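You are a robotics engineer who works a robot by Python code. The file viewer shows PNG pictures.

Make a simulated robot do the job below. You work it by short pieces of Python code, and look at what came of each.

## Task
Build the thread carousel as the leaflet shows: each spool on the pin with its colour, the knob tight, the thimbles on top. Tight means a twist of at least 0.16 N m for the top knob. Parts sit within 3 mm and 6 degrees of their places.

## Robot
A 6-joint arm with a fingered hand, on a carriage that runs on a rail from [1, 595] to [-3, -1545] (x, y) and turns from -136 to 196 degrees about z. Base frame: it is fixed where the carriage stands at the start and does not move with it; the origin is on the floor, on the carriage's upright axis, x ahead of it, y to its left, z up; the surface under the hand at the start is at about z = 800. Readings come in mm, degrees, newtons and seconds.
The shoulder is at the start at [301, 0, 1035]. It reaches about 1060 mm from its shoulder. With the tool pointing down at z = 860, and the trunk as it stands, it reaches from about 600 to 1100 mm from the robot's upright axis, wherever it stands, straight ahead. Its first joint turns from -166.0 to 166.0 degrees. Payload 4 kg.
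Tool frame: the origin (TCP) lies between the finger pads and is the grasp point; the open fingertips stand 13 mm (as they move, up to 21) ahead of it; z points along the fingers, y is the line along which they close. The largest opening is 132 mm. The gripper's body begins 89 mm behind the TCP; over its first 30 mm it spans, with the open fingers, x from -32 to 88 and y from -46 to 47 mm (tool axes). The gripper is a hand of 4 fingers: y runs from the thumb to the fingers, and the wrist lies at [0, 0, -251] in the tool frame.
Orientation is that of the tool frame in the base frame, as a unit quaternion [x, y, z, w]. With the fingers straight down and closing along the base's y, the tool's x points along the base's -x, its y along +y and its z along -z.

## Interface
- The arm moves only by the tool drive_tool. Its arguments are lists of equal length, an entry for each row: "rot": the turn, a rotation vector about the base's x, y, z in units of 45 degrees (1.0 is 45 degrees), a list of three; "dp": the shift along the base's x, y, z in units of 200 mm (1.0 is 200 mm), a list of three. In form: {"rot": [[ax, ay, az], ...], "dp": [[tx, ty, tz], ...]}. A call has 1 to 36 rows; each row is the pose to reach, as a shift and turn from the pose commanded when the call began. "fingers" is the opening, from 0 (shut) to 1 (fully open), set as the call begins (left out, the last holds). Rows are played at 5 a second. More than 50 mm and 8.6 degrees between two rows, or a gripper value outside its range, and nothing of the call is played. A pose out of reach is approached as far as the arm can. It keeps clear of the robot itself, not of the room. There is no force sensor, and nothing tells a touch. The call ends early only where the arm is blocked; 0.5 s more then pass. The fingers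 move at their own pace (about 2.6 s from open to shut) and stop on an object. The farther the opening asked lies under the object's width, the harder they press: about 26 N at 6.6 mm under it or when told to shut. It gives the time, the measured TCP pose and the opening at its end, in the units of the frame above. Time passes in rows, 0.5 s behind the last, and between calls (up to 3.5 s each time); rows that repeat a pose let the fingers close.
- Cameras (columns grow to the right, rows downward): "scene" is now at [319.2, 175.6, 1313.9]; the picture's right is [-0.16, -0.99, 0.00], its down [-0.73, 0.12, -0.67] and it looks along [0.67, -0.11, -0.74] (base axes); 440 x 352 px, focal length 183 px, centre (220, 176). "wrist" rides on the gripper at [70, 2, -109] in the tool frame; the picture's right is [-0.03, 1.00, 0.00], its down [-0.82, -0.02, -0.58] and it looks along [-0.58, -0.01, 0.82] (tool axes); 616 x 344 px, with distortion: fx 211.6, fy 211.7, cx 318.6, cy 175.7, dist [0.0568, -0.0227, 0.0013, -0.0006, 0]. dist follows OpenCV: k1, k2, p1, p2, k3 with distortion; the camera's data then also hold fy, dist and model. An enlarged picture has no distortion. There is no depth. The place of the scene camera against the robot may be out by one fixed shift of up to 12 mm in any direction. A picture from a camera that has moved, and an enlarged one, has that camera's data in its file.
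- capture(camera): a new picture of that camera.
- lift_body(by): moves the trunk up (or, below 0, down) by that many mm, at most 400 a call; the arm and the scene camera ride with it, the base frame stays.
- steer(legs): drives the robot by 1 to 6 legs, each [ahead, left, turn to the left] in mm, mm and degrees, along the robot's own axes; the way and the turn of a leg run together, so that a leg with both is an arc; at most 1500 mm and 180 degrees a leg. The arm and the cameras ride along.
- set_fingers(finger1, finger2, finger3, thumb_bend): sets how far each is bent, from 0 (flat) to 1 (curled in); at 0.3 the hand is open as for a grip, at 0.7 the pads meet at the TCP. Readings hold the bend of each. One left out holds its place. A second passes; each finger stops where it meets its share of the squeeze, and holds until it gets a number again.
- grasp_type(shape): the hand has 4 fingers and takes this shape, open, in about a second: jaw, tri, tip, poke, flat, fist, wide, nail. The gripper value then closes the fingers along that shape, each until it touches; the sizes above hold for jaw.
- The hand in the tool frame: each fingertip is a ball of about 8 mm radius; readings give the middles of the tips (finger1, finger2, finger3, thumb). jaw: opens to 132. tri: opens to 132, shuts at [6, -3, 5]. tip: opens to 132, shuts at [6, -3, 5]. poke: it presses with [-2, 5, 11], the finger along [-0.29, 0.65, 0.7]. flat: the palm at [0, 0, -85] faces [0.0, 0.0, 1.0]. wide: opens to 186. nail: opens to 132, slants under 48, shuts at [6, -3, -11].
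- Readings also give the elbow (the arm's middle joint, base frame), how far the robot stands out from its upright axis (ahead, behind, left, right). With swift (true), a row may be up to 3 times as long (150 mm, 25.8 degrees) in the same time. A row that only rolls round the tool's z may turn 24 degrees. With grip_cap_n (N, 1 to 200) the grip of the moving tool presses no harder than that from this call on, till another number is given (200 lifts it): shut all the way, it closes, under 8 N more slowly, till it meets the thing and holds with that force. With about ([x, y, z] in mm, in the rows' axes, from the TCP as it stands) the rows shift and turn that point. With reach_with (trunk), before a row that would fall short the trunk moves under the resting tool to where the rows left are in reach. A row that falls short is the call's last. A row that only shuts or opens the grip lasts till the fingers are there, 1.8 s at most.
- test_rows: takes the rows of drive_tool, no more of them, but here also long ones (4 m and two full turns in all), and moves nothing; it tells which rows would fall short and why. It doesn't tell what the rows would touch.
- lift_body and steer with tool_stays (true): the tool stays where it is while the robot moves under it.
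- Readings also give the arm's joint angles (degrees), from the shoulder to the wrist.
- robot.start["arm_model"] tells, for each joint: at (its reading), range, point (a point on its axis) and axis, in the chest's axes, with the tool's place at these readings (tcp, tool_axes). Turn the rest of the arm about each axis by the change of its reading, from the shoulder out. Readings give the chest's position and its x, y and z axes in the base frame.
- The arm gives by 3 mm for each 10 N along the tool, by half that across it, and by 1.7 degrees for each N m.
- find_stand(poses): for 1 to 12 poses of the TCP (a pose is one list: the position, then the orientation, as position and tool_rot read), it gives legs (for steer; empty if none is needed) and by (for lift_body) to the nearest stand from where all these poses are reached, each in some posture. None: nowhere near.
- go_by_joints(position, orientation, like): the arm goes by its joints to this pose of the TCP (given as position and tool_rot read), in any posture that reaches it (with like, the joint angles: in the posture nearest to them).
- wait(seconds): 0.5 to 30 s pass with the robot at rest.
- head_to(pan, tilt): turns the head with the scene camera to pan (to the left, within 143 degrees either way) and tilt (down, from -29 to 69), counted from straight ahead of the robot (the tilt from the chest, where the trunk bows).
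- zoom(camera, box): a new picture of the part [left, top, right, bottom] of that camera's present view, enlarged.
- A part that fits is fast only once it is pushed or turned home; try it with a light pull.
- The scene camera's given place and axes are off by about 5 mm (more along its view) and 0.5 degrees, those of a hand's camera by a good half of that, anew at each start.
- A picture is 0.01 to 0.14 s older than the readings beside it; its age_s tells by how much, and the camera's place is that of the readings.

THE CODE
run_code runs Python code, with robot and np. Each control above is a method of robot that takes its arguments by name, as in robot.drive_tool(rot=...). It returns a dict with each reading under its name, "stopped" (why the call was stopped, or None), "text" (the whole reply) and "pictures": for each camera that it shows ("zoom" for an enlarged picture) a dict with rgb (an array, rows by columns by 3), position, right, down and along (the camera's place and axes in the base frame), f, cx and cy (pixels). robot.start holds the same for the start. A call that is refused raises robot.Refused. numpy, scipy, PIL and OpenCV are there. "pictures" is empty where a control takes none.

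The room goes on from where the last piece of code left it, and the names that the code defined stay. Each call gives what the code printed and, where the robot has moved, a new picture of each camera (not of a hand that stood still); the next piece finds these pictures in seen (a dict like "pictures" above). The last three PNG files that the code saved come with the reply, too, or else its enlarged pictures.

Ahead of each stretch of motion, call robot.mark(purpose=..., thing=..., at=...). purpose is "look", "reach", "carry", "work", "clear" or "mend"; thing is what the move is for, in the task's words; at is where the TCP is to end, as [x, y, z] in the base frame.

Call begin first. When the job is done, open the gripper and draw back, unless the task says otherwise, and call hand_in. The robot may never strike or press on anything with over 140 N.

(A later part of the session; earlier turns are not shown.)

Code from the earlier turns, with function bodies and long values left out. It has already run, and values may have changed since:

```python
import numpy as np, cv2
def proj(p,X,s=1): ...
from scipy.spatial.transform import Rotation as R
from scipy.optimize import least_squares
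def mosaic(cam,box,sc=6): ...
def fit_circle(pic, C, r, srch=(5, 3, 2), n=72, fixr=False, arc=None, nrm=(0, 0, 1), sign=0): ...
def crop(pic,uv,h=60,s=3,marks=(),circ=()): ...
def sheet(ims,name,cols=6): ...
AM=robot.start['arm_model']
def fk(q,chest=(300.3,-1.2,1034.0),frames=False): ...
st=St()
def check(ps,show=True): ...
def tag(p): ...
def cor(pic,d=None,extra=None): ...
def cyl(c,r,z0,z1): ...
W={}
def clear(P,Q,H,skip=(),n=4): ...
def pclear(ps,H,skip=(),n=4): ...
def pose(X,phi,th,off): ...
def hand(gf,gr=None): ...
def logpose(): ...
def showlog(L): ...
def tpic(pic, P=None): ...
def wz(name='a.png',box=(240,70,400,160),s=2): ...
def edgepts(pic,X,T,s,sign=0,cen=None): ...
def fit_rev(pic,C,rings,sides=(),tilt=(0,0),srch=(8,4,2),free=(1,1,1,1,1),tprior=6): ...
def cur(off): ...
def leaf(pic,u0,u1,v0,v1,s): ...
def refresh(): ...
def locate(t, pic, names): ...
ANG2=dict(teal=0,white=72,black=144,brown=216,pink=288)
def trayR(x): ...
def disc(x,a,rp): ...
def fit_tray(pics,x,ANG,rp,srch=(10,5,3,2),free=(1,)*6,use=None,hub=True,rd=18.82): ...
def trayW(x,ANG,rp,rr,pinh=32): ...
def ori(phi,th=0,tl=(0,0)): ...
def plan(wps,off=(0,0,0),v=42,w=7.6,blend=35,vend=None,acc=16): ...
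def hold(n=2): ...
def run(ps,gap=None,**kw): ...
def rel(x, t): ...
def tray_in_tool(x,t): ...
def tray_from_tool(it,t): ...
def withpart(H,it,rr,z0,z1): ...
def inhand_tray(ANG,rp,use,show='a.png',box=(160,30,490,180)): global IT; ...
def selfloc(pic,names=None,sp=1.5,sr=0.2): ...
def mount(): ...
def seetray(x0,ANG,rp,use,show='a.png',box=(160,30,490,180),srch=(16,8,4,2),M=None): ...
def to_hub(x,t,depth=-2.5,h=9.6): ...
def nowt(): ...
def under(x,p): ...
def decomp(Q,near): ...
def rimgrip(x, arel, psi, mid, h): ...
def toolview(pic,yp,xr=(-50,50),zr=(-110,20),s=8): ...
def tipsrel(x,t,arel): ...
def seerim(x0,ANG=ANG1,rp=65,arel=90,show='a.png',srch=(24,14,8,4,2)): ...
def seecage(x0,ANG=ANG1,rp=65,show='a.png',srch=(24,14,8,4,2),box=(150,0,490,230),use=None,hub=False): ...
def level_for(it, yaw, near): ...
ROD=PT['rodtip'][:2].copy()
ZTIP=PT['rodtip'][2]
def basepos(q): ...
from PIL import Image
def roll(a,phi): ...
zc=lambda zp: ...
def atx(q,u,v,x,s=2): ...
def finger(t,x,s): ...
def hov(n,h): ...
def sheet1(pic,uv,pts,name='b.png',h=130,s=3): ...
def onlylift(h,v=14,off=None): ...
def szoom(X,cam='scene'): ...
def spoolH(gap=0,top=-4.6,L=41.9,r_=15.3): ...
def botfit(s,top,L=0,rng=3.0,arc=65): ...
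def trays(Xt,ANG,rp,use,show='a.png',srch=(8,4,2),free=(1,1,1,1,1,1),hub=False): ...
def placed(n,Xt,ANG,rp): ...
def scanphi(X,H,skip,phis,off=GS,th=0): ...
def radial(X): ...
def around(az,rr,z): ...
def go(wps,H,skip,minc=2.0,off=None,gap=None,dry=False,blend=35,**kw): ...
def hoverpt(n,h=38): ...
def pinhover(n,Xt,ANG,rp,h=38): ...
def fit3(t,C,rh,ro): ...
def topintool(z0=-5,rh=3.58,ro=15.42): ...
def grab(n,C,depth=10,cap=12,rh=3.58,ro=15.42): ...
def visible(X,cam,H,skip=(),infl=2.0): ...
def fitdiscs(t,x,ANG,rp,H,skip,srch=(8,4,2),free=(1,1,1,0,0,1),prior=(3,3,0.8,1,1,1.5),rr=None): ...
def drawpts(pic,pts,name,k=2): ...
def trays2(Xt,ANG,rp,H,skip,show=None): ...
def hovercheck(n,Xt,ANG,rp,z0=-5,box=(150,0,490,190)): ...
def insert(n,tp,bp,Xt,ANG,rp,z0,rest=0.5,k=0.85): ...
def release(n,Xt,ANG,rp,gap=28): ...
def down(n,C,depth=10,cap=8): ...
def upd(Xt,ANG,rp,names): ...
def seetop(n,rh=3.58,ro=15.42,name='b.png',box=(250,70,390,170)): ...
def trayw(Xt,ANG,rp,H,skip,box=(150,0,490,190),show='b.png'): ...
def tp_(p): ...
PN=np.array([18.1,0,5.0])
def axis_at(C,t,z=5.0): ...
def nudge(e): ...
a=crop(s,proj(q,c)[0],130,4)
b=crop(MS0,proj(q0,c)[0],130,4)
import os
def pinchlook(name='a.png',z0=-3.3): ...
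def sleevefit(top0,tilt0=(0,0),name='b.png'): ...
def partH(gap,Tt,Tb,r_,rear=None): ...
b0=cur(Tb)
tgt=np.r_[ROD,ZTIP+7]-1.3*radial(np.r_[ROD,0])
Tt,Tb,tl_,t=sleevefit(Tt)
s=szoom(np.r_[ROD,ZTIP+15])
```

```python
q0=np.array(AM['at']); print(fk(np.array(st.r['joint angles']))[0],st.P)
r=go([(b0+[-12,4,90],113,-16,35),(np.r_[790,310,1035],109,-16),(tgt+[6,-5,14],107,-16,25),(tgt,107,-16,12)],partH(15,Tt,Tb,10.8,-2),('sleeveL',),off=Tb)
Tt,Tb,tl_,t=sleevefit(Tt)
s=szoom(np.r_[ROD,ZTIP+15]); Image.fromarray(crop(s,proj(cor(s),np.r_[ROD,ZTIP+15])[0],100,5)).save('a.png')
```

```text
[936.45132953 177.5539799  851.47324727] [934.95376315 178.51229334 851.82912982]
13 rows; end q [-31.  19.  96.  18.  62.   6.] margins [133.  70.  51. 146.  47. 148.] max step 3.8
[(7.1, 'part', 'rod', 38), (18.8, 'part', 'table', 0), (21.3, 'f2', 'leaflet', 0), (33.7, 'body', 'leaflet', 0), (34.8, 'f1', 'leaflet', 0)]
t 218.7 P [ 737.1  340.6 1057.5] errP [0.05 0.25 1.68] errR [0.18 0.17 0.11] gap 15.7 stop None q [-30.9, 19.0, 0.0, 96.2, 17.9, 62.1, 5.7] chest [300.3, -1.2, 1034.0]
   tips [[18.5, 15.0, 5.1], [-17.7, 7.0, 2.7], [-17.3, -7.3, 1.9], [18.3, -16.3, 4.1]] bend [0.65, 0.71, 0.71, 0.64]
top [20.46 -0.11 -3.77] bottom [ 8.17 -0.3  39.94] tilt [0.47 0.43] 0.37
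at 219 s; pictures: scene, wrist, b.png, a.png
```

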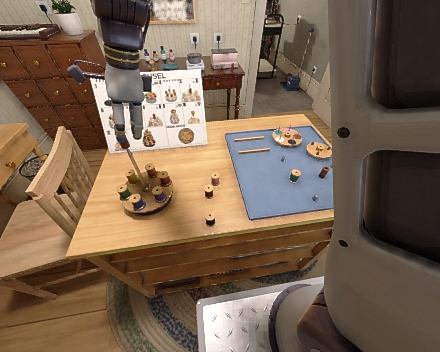

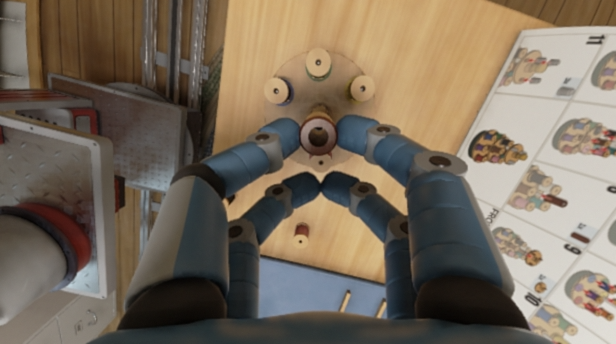

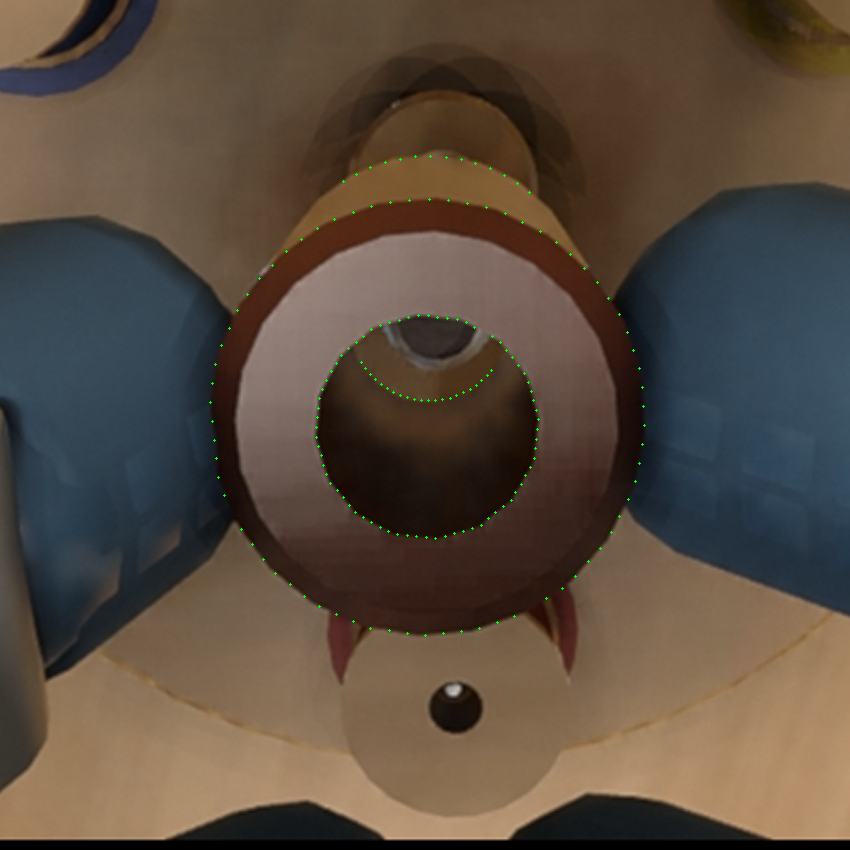

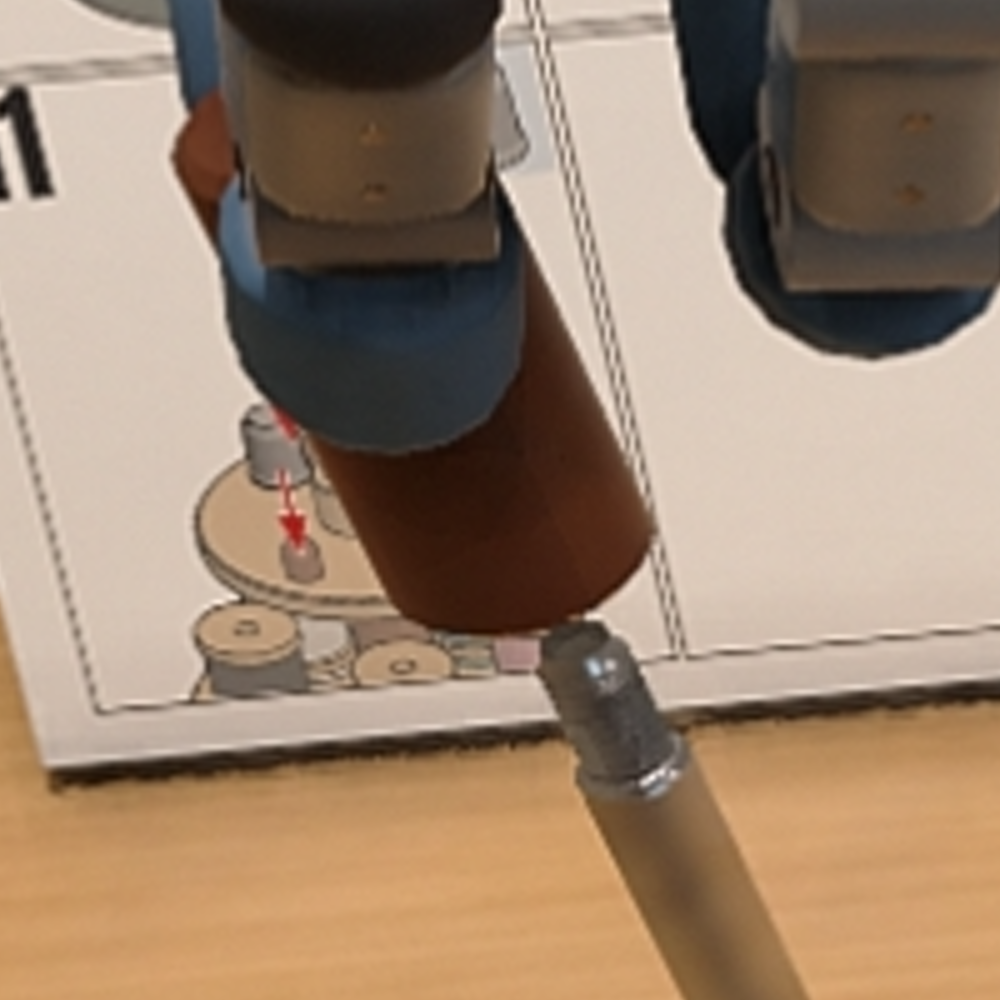

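```python
def sleeve_vs_rod(Tt,Tb,t,name='a.png'):
    bot=st.P+t['Qt'].apply(Tb)
    s=szoom(np.r_[ROD,ZTIP+15]); q=cor(s)
    Cr,rr_,er,pr=fit_circle(q,np.r_[ROD,ZTIP],2.85,srch=(3,2),fixr=True,arc=(0,360)); 
    zb=bot[2]+0.5
    Cb,_,eb,pb,mp=fit_rev(q,np.r_[bot[:2]+1.0*radial(bot)[:2],zb+45.4],[(10.8,-44.1,-70,70,0)],sides=[(10.8,-43,-28)],free=(1,1,1,0,0),srch=(6,3,2))
    print('scene: rod tip',Cr.round(2),round(er,2),'sleeve bottom',(Cb-[0,0,45.4]).round(2),eb)
    i1=crop(s,proj(q,np.r_[ROD,ZTIP+12])[0],50,6,[pb,pr])
    zp=wz(None,(270,95,370,175)); tt=tpic(zp)
    Ct,_,et,pt,mt=fit_rev(tt,np.r_[bot[:2],ZTIP-0.8],[(2.85,0,120,240,0)],free=(1,1,0,0,0),srch=(10,5,3))
    print('wrist: rod tip',Ct.round(2),et,'bottom-tip',(bot-Ct).round(2))
    sheet([i1,crop(zp,proj(tt,Ct)[0],60,5,[mt])],name)
    return bot-Ct
e=sleeve_vs_rod(Tt,Tb,t)
```

```text
scene: rod tip [ 732.42  359.01 1012.74] 0.25 sleeve bottom [ 732.69  360.07 1020.71] 0.17
wrist: rod tip [ 731.86  357.83 1011.94] 0.11 bottom-tip [-0.71  0.62  7.84]
at 219 s; pictures: a.png
```

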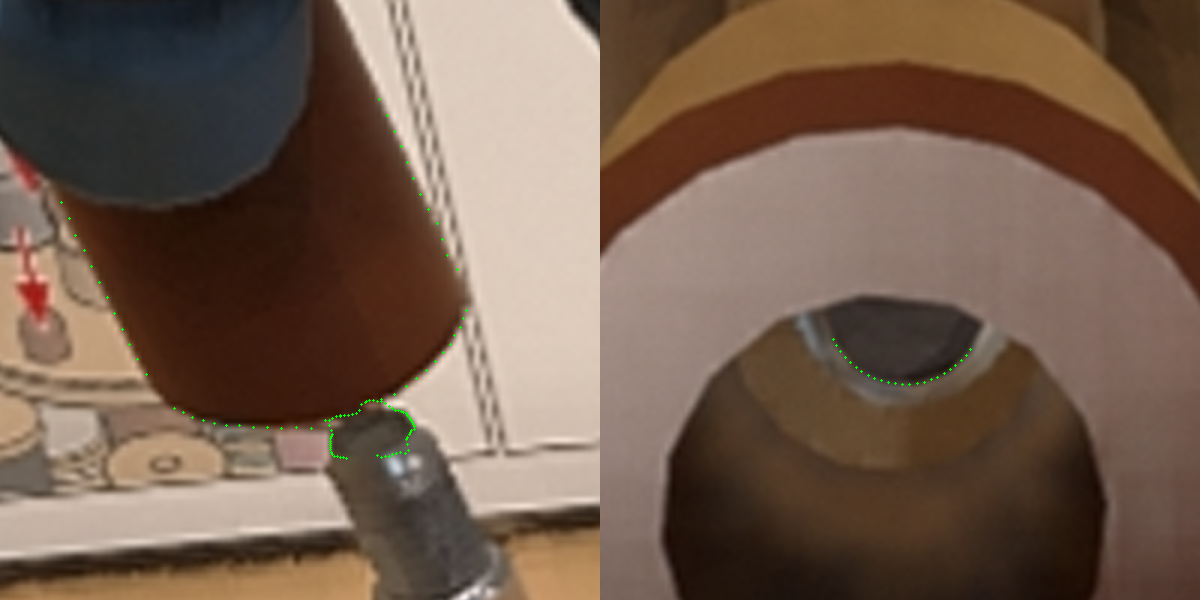

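```python
b0=cur(Tb); ex=np.r_[0.8*e[:2],0]
r=run(plan([(b0-ex-[0,0,5],107,-16,4),(b0-ex-[0,0,32],107,-16,5)],off=Tb,blend=1.5,acc=5))
zp=wz(None,(270,95,370,175)); tt=tpic(zp)
top,info,pts=fit3(tt,st.P+tt['Qt'].apply(Tt),5.48,10.8); print(tt['Qt'].inv().apply(top-st.P).round(2),info)
s=szoom(np.r_[ROD,ZTIP]); q=cor(s)
sheet([crop(s,proj(q,np.r_[ROD,ZTIP-8])[0],75,4),crop(zp,proj(tt,top)[0],150,2,pts)],'a.png')
```

```text
t 220.5 P [ 739.2  340.6 1025.2] errP [1.58 0.75 1.38] errR [0.17 0.16 0.18] gap 15.7 stop None q [-30.7, 20.8, 0.0, 98.9, 18.8, 57.8, 3.9] chest [300.3, -1.2, 1034.0]
   tips [[18.5, 15.0, 5.1], [-17.7, 7.0, 2.7], [-17.3, -7.3, 1.9], [18.3, -16.3, 4.1]] bend [0.65, 0.71, 0.71, 0.64]
[20.49 -0.09 -3.86] (np.float64(0.995), np.float64(1.001), 0.22, 0.16)
at 220 s; pictures: scene, wrist, a.png
```

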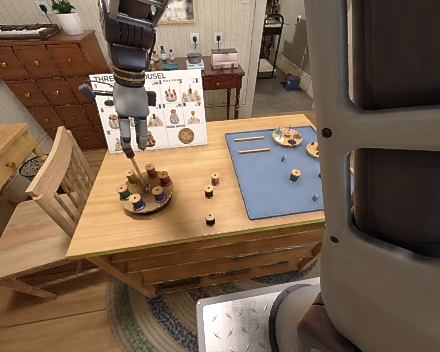

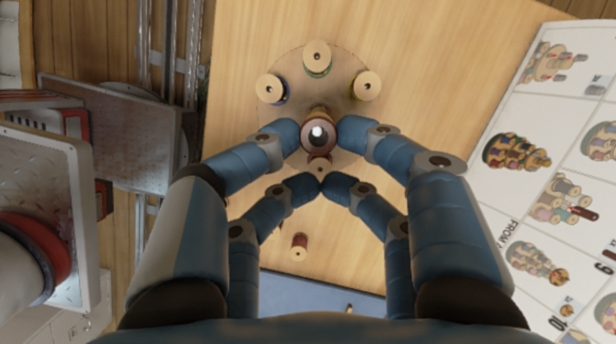

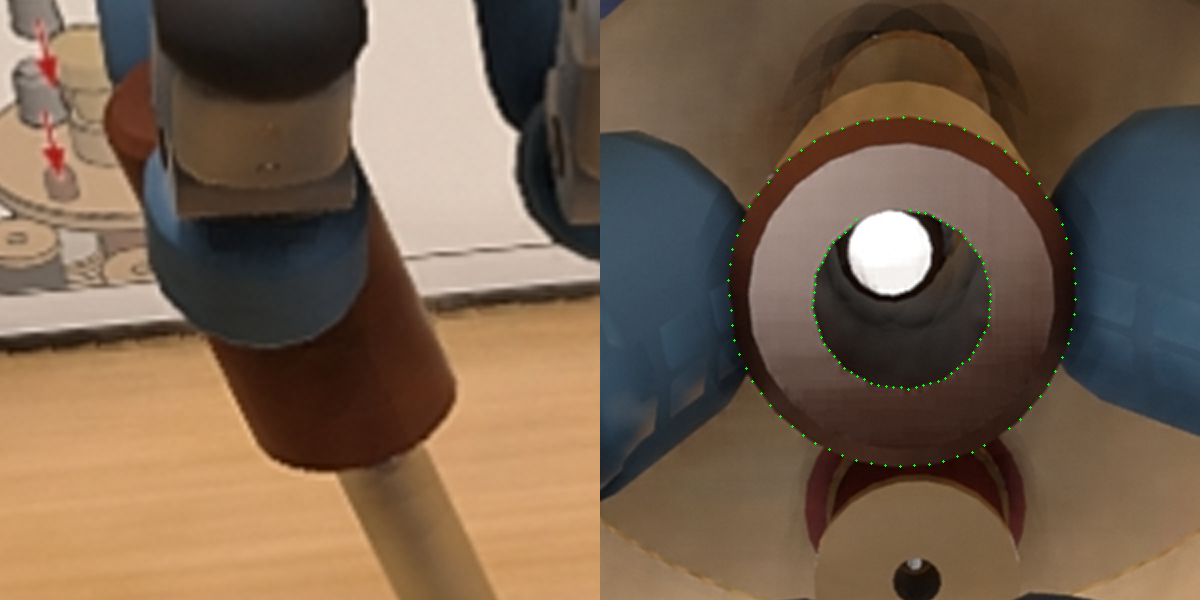

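```python
b0=cur(Tb); print(b0)
end=np.r_[b0[0]-0.2,b0[1],858.5]
ps=plan([(np.r_[b0[0]-0.5,b0[1],880],107,-16,18),(end,107,-16,7)],off=Tb,blend=5,acc=6,vend=1); check(ps)
print(pclear(ps,hand(15,-2),skip=('sleeveL',),n=6), clear(ps[-1][0],ps[-1][1],hand(32),skip=('sleeveL',),n=6))
r=run(ps)
m=tag(mosaic('scene',[105,125,185,215])); Image.fromarray(m['rgb']).resize((960,1080),Image.LANCZOS).save('a.png'); print(basepos(cor(m)))
zp=wz('b.png',(240,60,400,220),s=1)
```

```text
[731.81993348 357.80669767 987.68734477]
11 rows; end q [-31.  30. 107.  24.  42.  -3.] margins [133.  88.  40. 140.  58. 168.] max step 2.2
[(-4.0, 'cam', 'rod', 9), (1.0, 'f1', 'rod', 5), (2.6, 'th', 'rod', 2), (5.9, 'f2', 'red', 10), (6.3, 'f3', 'red', 10), (8.2, 'body', 'rod', 9)] [(-4.0, 'cam', 'rod'), (4.5, 'f3', 'purple'), (5.8, 'f2', 'orange'), (8.2, 'body', 'rod'), (9.7, 'f1', 'rod'), (11.2, 'th', 'rod')]
t 222.9 P [738.  339.8 894.7] errP [ 0.58 -0.05  0.06] errR [0.17 0.16 0.18] gap 15.4 stop None q [-30.8, 29.9, 0.0, 106.7, 24.1, 42.1, -4.1] chest [300.3, -1.2, 1034.0]
   tips [[18.5, 15.0, 5.1], [-17.7, 7.0, 2.7], [-17.3, -7.3, 1.9], [19.0, -15.7, 5.6]] bend [0.66, 0.71, 0.71, 0.64]
(array([741.96525918, 358.65850553, 808.5       ]), np.float64(73.17106809081082), 0.8954973338841312)
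at 223 s; pictures: scene, wrist, a.png, b.png
```

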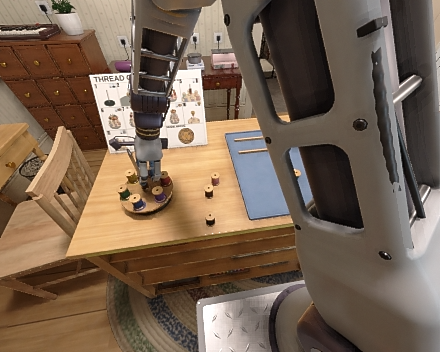

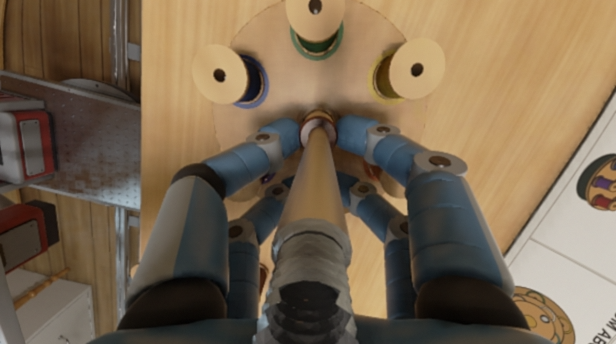

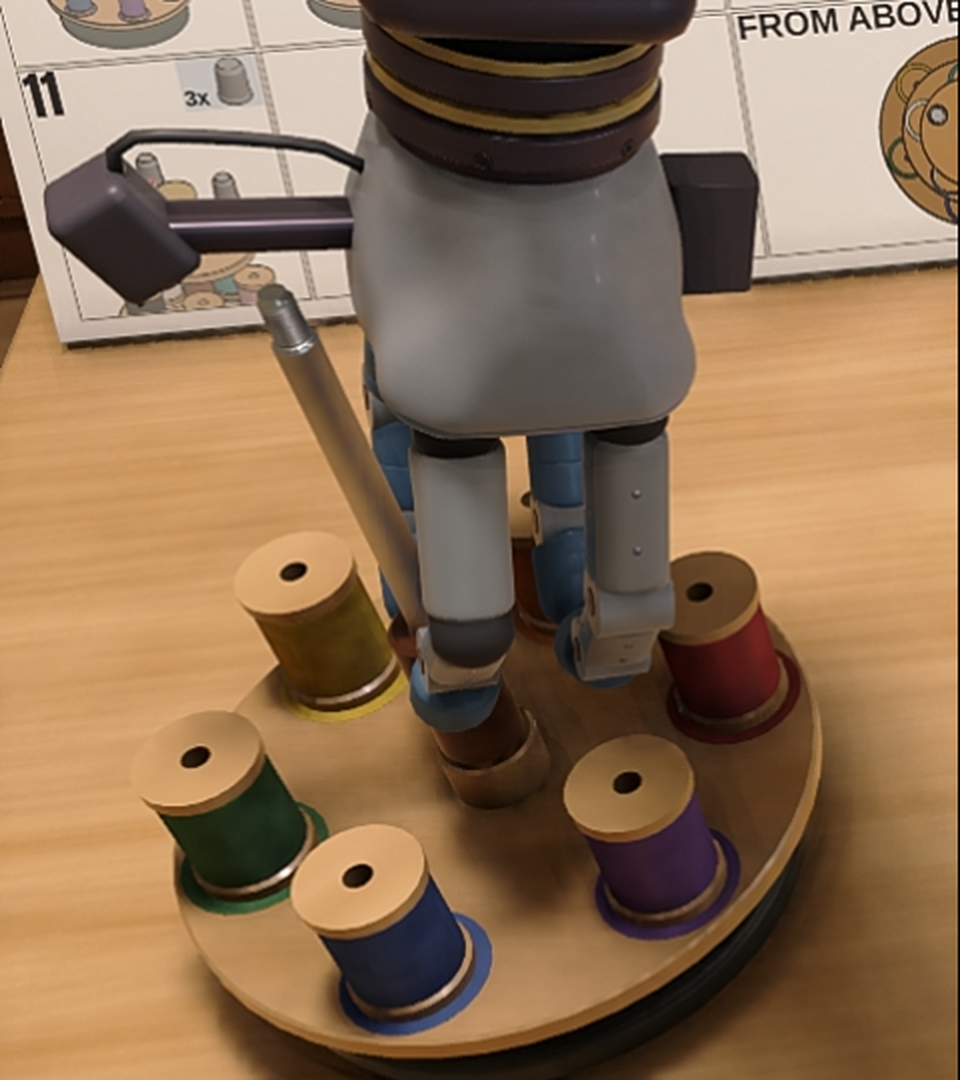

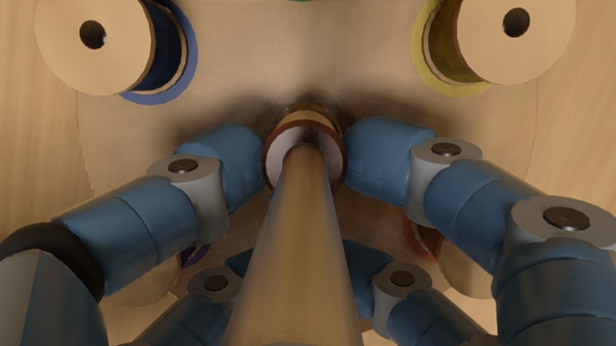

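```python
print(ANG2)
X2=np.array([960.7,-231.1,827.3,0,0,40.2])
W['sleeveL']=[cyl(ROD,10.8,858.6,904)]
W['hub2plate']=[cyl(X2,65.8,821.3,827.3)]
for n,an in ANG2.items(): W['pin_'+n]=[cyl(disc(X2,an,45),2.8,827.3,857.5),cyl(disc(X2,an,45),1.4,857,859.3)]
GH=np.array([0.2,-0.3,5.0])
for g in(8,12):
    print(g,[(a,b,d) for a,b,c,d in scanphi(X2[:3]+[0,0,9.5],hand(g),('hub2','hub2plate'),range(130,206,3),off=GH)])
```

```text
{'teal': 0, 'white': 72, 'black': 144, 'brown': 216, 'pink': 288}
8 [(130, -1.8, 'pin_brown'), (133, -2.2, 'pin_brown'), (136, -2.3, 'pin_brown'), (139, -1.9, 'pin_brown'), (142, -1.2, 'pin_brown'), (145, -0.2, 'pin_brown'), (148, 0.7, 'pin_teal'), (151, -0.6, 'pin_teal'), (154, -1.7, 'pin_teal'), (157, -2.4, 'pin_teal'), (160, -2.8, 'pin_teal'), (163, -2.7, 'pin_teal'), (166, -2.2, 'pin_teal'), (169, -2.4, 'pin_white'), (172, -2.6, 'pin_white'), (175, -2.4, 'pin_white'), (178, -1.8, 'pin_white'), (181, -0.8, 'pin_white'), (184, 0.4, 'pin_white'), (187, -0.1, 'pin_brown'), (190, -1.1, 'pin_brown'), (193, -1.8, 'pin_brown'), (196, -2.1, 'pin_brown'), (199, -2.0, 'pin_brown'), (202, -1.8, 'pin_pink'), (205, -2.2, 'pin_pink')]
12 [(130, -2.5, 'pin_brown'), (133, -3.2, 'pin_brown'), (136, -3.4, 'pin_brown'), (139, -3.2, 'pin_brown'), (142, -2.6, 'pin_brown'), (145, -1.5, 'pin_brown'), (148, -0.6, 'pin_teal'), (151, -1.9, 'pin_teal'), (154, -3.0, 'pin_teal'), (157, -3.7, 'pin_teal'), (160, -3.9, 'pin_teal'), (163, -3.6, 'pin_teal'), (166, -2.9, 'pin_teal'), (169, -3.3, 'pin_white'), (172, -3.7, 'pin_white'), (175, -3.6, 'pin_white'), (178, -3.1, 'pin_white'), (181, -2.2, 'pin_white'), (184, -0.9, 'pin_white'), (187, -1.5, 'pin_brown'), (190, -2.4, 'pin_brown'), (193, -3.1, 'pin_brown'), (196, -3.2, 'pin_brown'), (199, -3.0, 'pin_brown'), (202, -2.5, 'pin_pink'),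 (205, -3.2, 'pin_pink')]
at 223 s; pictures: none, as the robot has not moved
```

```python
robot.mark(purpose='clear',thing='sleeve',at=(st.P+[15,-60,45]).round(1).tolist())
r=run(hold(1),gap=29); assert r['finger_gap']>26
robot.mark(purpose='reach',thing='middle tray',at=[960.7,-231.1,842])
c0=cur(GH)
wps=[(c0+[0,0,34],107,-16,14),(c0+[20,-66,44],109,-14,30),(hoverpt('hub2',85),146,0,42),(hoverpt('hub2',40),148,0,22)]
Hh=hand(29); Hh.pop('cam')
r=go(wps,Hh,(),off=GH,minc=1)
M,t,xt=seecage(np.r_[X2[:3]-1.3*radial(X2),0,0,40.2],ANG2,45,show='a.png',box=(210,30,430,200),use=('white','black'),hub=True,srch=(16,8,4,2))
```

```text
t 224.2 P [738.  339.7 894.5] errP [ 0.58 -0.15 -0.14] errR [0.17 0.16 0.18] gap 28.3 stop None q [-30.8, 29.9, 0.0, 106.7, 24.0, 42.1, -4.1] chest [300.3, -1.2, 1034.0]
   tips [[17.6, 22.5, 4.8], [-17.8, 21.3, 5.1], [-17.0, -21.2, 5.4], [18.3, -23.3, 4.2]] bend [0.61, 0.62, 0.62, 0.61]
20 rows; end q [ 19.  49.  69.   0.  62. -77.] margins [133.  69.  41. 141.  49.  95.] max step 5.6
[(2.3, 'f1', 'sleeveL', 0), (3.8, 'th', 'sleeveL', 0), (8.0, 'f3', 'purple', 0), (8.2, 'body', 'rod', 0), (8.2, 'f1', 'rod', 0)]
t 228.7 P [ 959.7 -230.9  890.8] errP [-0.12 -0.4   2.5 ] errR [-0.05  0.25 -0.05] gap 29.4 stop None q [19.3, 49.3, 0.0, 68.6, -0.1, 62.2, -77.2] chest [300.3, -1.2, 1034.0]
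   tips [[17.6, 22.5, 4.8], [-17.7, 22.2, 5.3], [-17.7, -21.6, 4.8], [18.3, -23.3, 4.2]] bend [0.61, 0.61, 0.61, 0.61]
tray [ 959.45 -231.53  828.42   -1.1    -1.75   40.11] 0.44 bottom [ 959.7  -231.69  820.42] hub mid in tool [-0.05 -1.02 51.89] plate z 59.88 shift [-1.    0.53 -1.4 ]
at 229 s; pictures: scene, wrist, a.png
```

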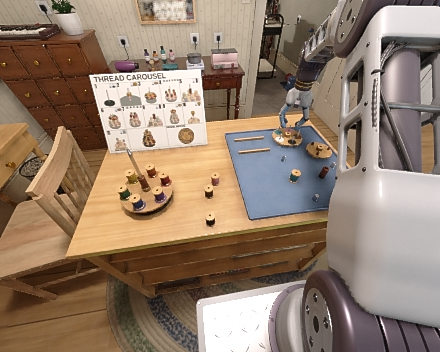

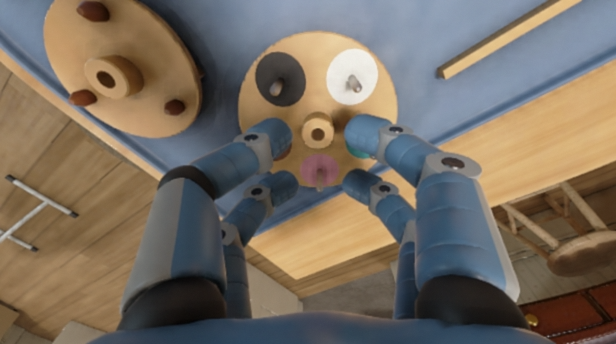

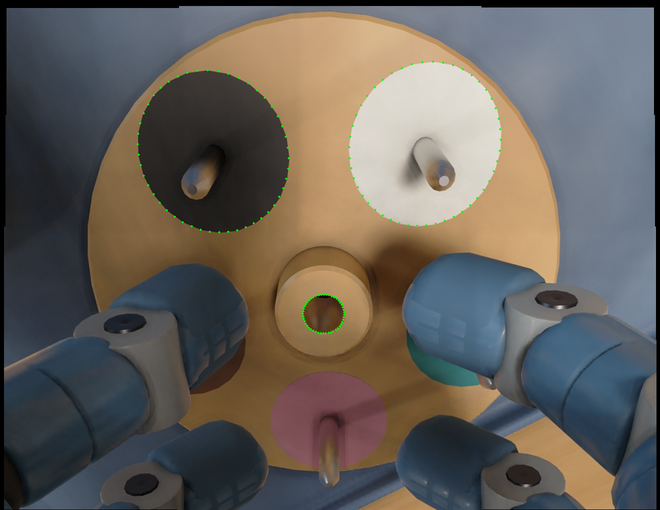

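```python
cs={}
for n in('white','black','pink'):
    c_,r_,e_,p_=fit_circle(t,np.r_[disc(xt,ANG2[n],45)[:2],826.6],18.8,srch=(12,6,3,2)); cs[n]=c_; print(n,c_.round(2),round(r_,2),round(e_,2))
ch,r_,e_,p_=fit_circle(t,np.r_[xt[:2],842.65],5.4,srch=(12,6,3,2),sign=1); print('hole',ch.round(2),r_,e_)
cp,r_,e_,p_=fit_circle(t,np.r_[xt[:2],826.6],65,srch=(12,6,3,2)); print('plate',cp.round(2),r_,e_)
for n,c_ in cs.items(): print(n,np.hypot(*(c_-ch)[:2]).round(2),np.hypot(*(c_-cp)[:2]).round(2),np.degrees(np.arctan2(*(c_-ch)[1::-1])).round(2))
print(np.linalg.norm(cs['white']-cs['black'])/(2*np.sin(np.radians(36))),np.linalg.norm(cs['pink']-cs['black'])/(2*np.sin(np.radians(72))))
MW_h2=tag(mosaic('wrist',[20,0,230,170]))
```

```text
white [ 942.73 -189.93  826.6 ] 18.93 0.13
black [ 914.71 -234.93  826.6 ] 18.89 0.17
pink [ 998.04 -255.61  826.6 ] 18.94 0.18
hole [ 959.64 -231.67  842.65] 5.50051031710054 0.17021705940737825
plate [ 959.34 -231.49  826.6 ] 65.63631772287432 0.19307629096999904
white 45.04 44.76 112.04
black 45.05 44.76 -175.86
pink 45.26 45.61 -31.93
45.097107398775954 45.142630229376024
at 229 s; pictures: 1558_zoom.png, 1559_zoom.png, 1560_zoom.png
```

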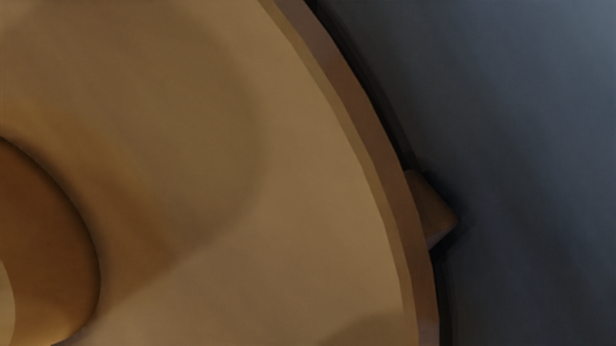

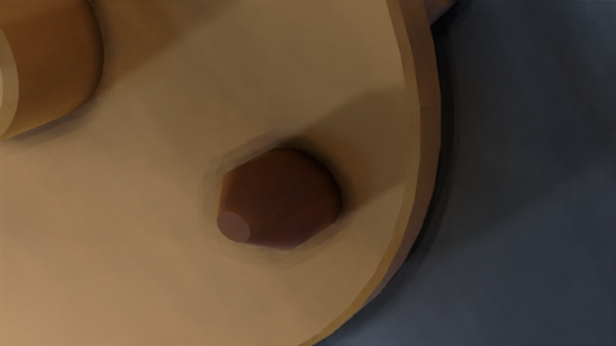

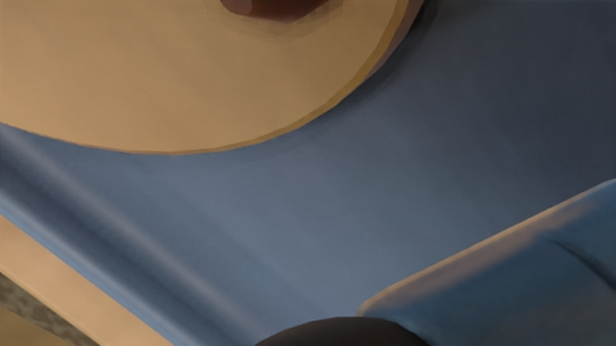

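```python
Ch=np.array([959.55,-231.6,827.1])-0.3*radial(Ch if False else X2)
r=run(plan([(Ch+[0,0,32],148,0,14),(Ch+[0,0,9.0],148,0,8)],off=GH,blend=5,acc=7),gap=9)
def seehub(x0,ANG,rp,H,show='a.png',box=(190,10,450,200),free=(1,1,1,1,1,1),srch=(10,6,3,2),skip=()):
    zp=tag(mosaic('wrist',list(box),sc=4)); t=tpic(zp)
    x=np.array(x0,float); free=np.array(free,bool); a=np.linspace(0,2*np.pi,72,endpoint=False)
    E0=np.stack([np.cos(a),np.sin(a),0*a],1); T0=np.stack([-np.sin(a),np.cos(a),0*a],1)
    def model(x):
        Q=trayR(x); return np.vstack([disc(x,an,rp)+18.85*Q.apply(E0) for an in ANG.values()]+[x[:3]+Q.apply([0,0,16.05]+5.48*E0)]),np.vstack([Q.apply(T0)]*(len(ANG)+1))
    X=model(x)[0]; vis=visible(X+[0,0,0.3],t['position'],H,skip=tuple(W)); uv=proj(t,X); hh,ww=zp['rgb'].shape[:2]
    vis&=(uv[:,0]>30)&(uv[:,0]<ww-30)&(uv[:,1]>30)&(uv[:,1]<hh-30); vis[-72:]=True
    for s in srch:
        X,T=model(x); pts,N,ok=edgepts(t,X[vis],T[vis],s)
        def res(y):
            xx=x.copy(); xx[free]=y; return ((proj(t,model(xx)[0][vis])-pts)*N).sum(1)[ok]
        so=least_squares(res,x[free],loss='cauchy',f_scale=0.6 if s<5 else 2); x[free]=so.x
    it=tray_in_tool(x,t)
    print('tray',x.round(2),round(float(np.median(np.abs(so.fun))),2),ok.sum(),'hub mid in tool',(it[0]+it[1].apply([0,0,8])).round(2),'plate z',it[0][2].round(2))
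    if show: drawpts(zp,pts[ok],show,1)
    return x,t,it
xt,t,it=seehub(np.r_[Ch,0,0,40.07],ANG2,45,hand(9))
```

```text
t 230.3 P [ 960.2 -231.9  841.9] errP [ 0.6  -0.55  0.8 ] errR [-0.05  0.25 -0.05] gap 8.8 stop None q [19.3, 52.5, 0.0, 70.0, -0.1, 57.6, -77.3] chest [300.4, -1.2, 1034.0]
   tips [[18.8, 12.0, 4.4], [-18.3, 11.7, 5.1], [-17.9, -12.5, 4.8], [18.1, -11.3, 4.7]] bend [0.67, 0.68, 0.68, 0.67]
tray [ 959.13 -231.76  826.14    0.19    0.16   39.89] 0.27 175 hub mid in tool [ 0.14 -0.58  6.97] plate z 14.97
at 230 s; pictures: scene, wrist, a.png
```

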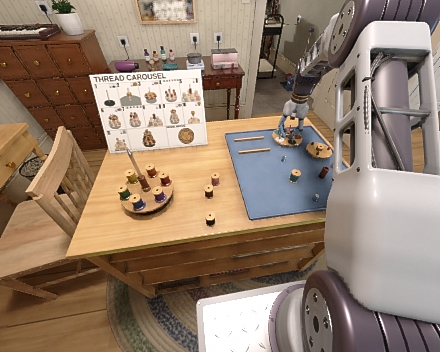

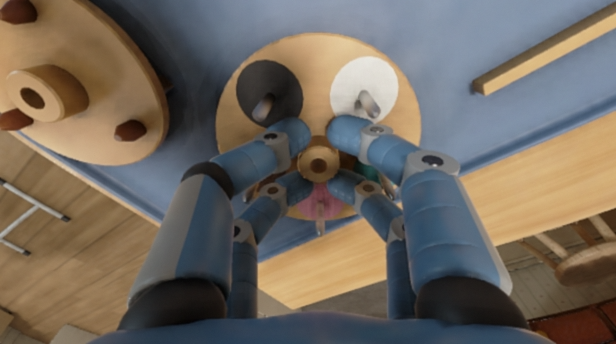

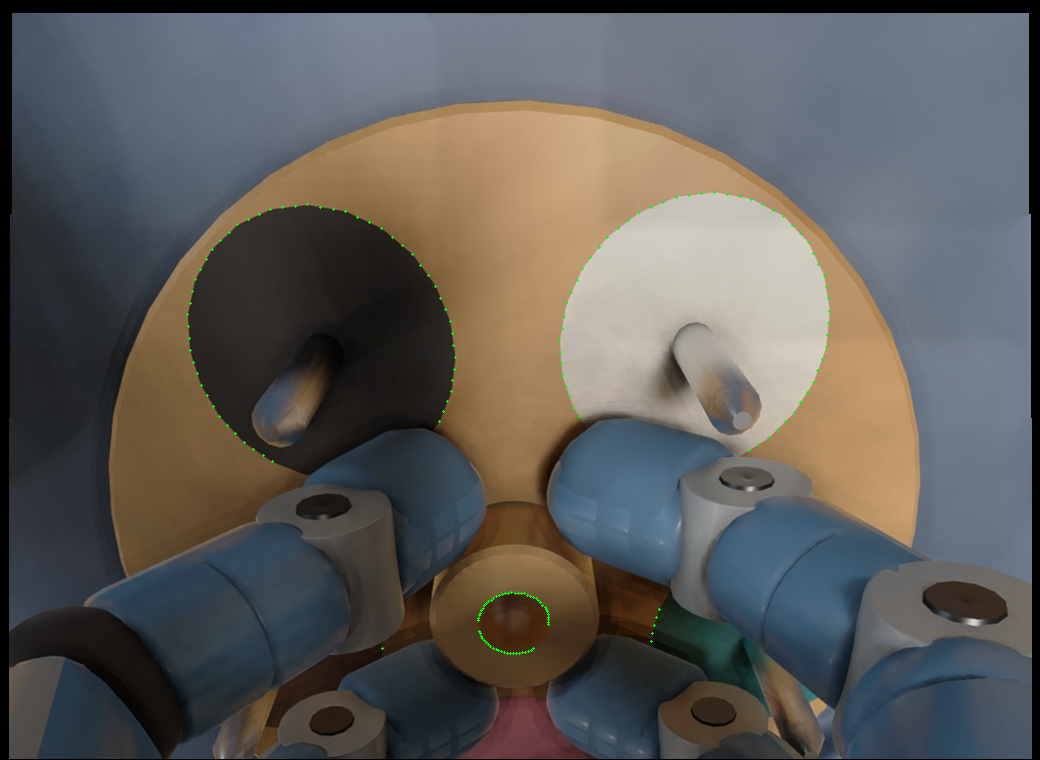

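```python
robot.mark(purpose='carry',thing='middle tray',at=[732.3,359.1,927])
p=[(st.P-[0,0,1.3],st.Q,st.phi,st.th,st.tl)]
r=run(p*8,gap=0,grip_cap_n=24)
xt,t,it=seehub(xt,ANG2,45,hand(-8),show=None)
r=run(plan([(cur(GH)+[0,0,12],148,0,5)],off=GH,acc=4))
xt2,t,it2=seehub(tray_from_tool(it,nowt()),ANG2,45,hand(-8))
```

```text
t 232.0 P [ 959.8 -232.3  841.1] errP [ 0.2  -0.95  1.3 ] errR [-0.05  0.25 -0.05] gap 0.0 stop None q [19.3, 52.6, 0.0, 70.1, -0.1, 57.5, -77.3] chest [300.4, -1.2, 1034.0]
   tips [[17.7, 5.2, 5.3], [-18.7, 4.3, 4.2], [-18.3, -5.0, 4.4], [18.9, -3.9, 4.6]] bend [0.71, 0.72, 0.71, 0.7]
tray [ 958.44 -230.43  828.21    0.53    1.16   40.62] 0.27 106 hub mid in tool [1.29 0.19 3.6 ] plate z 11.59
t 233.2 P [ 960.1 -232.7  853.3] errP [ 0.5  -1.35  1.5 ] errR [-0.05  0.25 -0.05] gap 0.0 stop None q [19.3, 51.8, 0.0, 69.5, -0.1, 58.8, -77.3] chest [300.4, -1.2, 1034.0]
   tips [[17.7, 5.2, 5.3], [-18.7, 4.3, 4.2], [-18.3, -5.0, 4.4], [18.9, -3.9, 4.6]] bend [0.71, 0.72, 0.71, 0.7]
tray [ 957.68 -229.84  841.15    1.43    1.62   40.32] 0.45 106 hub mid in tool [2.12 0.22 2.66] plate z 10.66
at 233 s; pictures: scene, wrist, a.png
```

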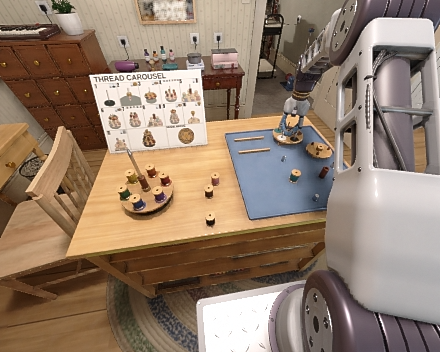

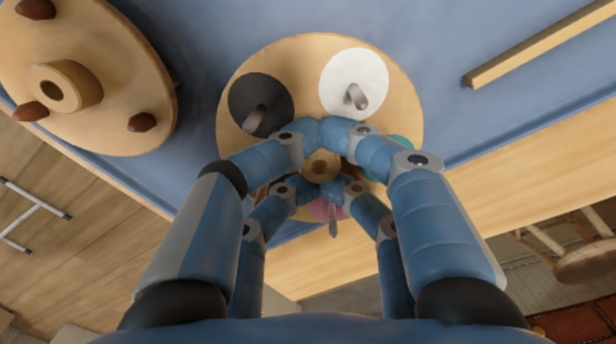

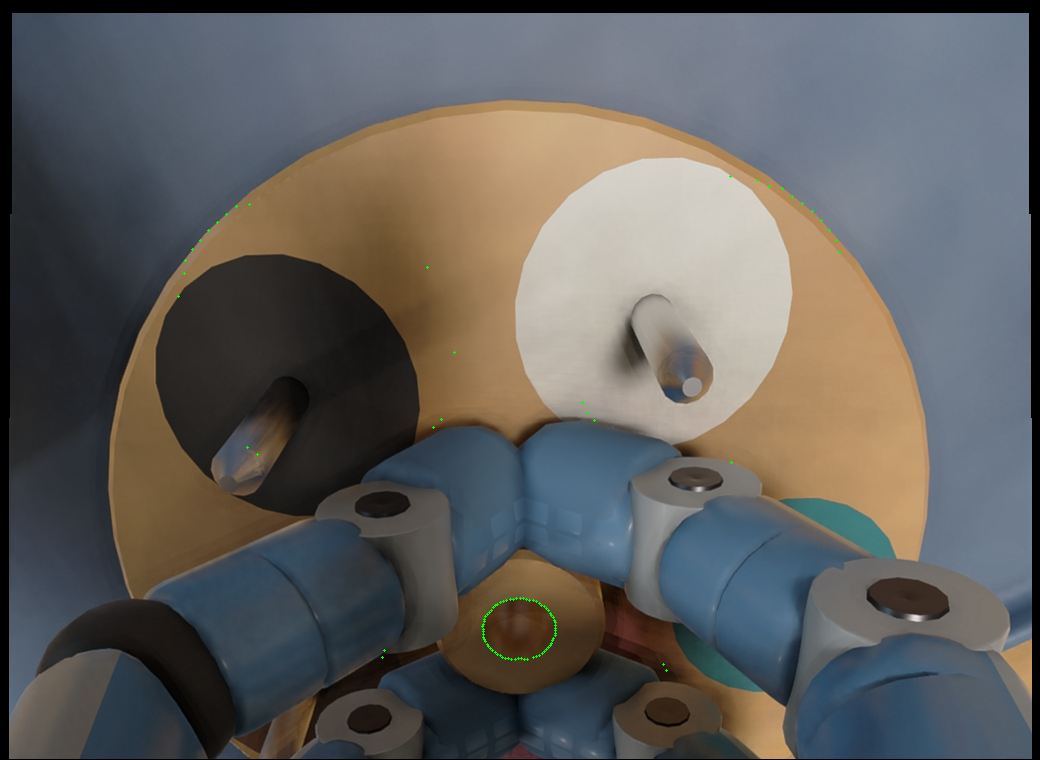

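```python
xt2,t,it2=seehub(np.r_[st.P[:2]+[0,0.5],st.P[2]-13.6,0,0,49.5],ANG2,45,hand(-8),srch=(16,10,6,3,2))
print(level_for(it2,0.8,108))
```

```text
tray [ 959.45 -231.09  838.98   -0.22   -0.21   50.36] 0.32 164 hub mid in tool [0.3  0.17 4.82] plate z 12.82
(np.float64(98.38387525364195), array([0.37986009, 0.09690059]))
at 233 s; pictures: a.png
```

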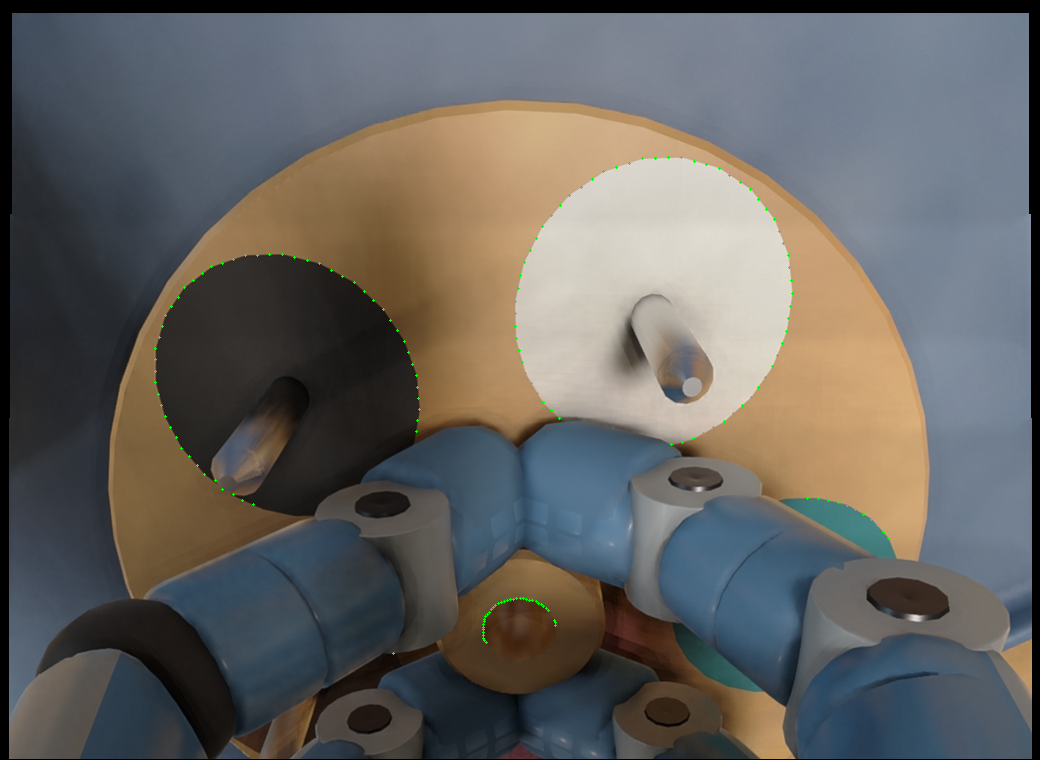

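```python
for n in ANG2: W.pop('pin_'+n)
W.pop('hub2'); W.pop('hub2plate')
IT=it2; OFF=IT[0]+IT[1].apply([0,0,-8]); ph,tl=level_for(IT,0.8,108)
b0=cur(OFF); tgt=np.r_[ROD,ZTIP+7]-1.1*radial(np.r_[ROD,0])
H=withpart(hand(-8),IT,65.8,-6,0)
r=go([(b0+[-4,12,70],147,0,25),(np.r_[790,230,1035],ph+8,0,38),(tgt+[3,-8,14],ph,0,22,tl),(tgt,ph,0,10,tl)],H,(),off=OFF,acc=10,v=38,w=6,blend=45)
xt3,t,it3=seehub(tray_from_tool(IT,nowt()),ANG2,45,hand(-8),show='b.png')
s=tag(mosaic('scene',[85,95,170,175])); q=cor(s)
xs0=np.r_[xt3[:3]+1.1*radial(xt3)+[0,0,0.7],xt3[3:]]
Wb=dict(W); W.clear()
xs,e,pts=fitdiscs(q,xs0,ANG2,45,hand(-8),(),srch=(8,4,2),free=(1,1,1,1,1,1),prior=(5,5,1.0,1,1,2)); W.update(Wb)
print(xs.round(2),e,len(pts),'bottom',(xs[:3]+trayR(xs).apply([0,0,-8])).round(2)); drawpts(s,pts,'a.png',2)
```

```text
25 rows; end q [-40.  23.  91.   0.  66.  31.] margins [124.  67.  51. 164.  48.  95.] max step 6.7
[(10.0, 'part', 'rod', 74), (17.9, 'f1', 'rod', 74), (18.2, 'th', 'rod', 74), (18.6, 'f2', 'rod', 74), (18.9, 'f3', 'rod', 74)]
t 238.6 P [ 732.2  357.4 1041.2] errP [ 0.88 -0.68  0.65] errR [-0.07  0.09 -0.19] gap 0.0 stop None q [-39.4, 22.6, 0.0, 91.7, 0.5, 65.6, 31.0] chest [300.4, -1.2, 1034.0]
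   tips [[18.3, 3.4, 4.2], [-17.7, 2.3, 2.9], [-17.9, -3.7, 4.4], [18.1, -2.9, 3.8]] bend [0.72, 0.73, 0.72, 0.7]
tray [ 731.49  358.53 1027.49    0.3    -0.35    3.7 ] 0.28 200 hub mid in tool [0.35 0.18 5.06] plate z 13.06
[ 732.04  357.93 1027.91    0.     -0.49    3.76] 0.12 226 bottom [ 732.11  357.93 1019.91]
at 239 s; pictures: scene, wrist, b.png, a.png
```

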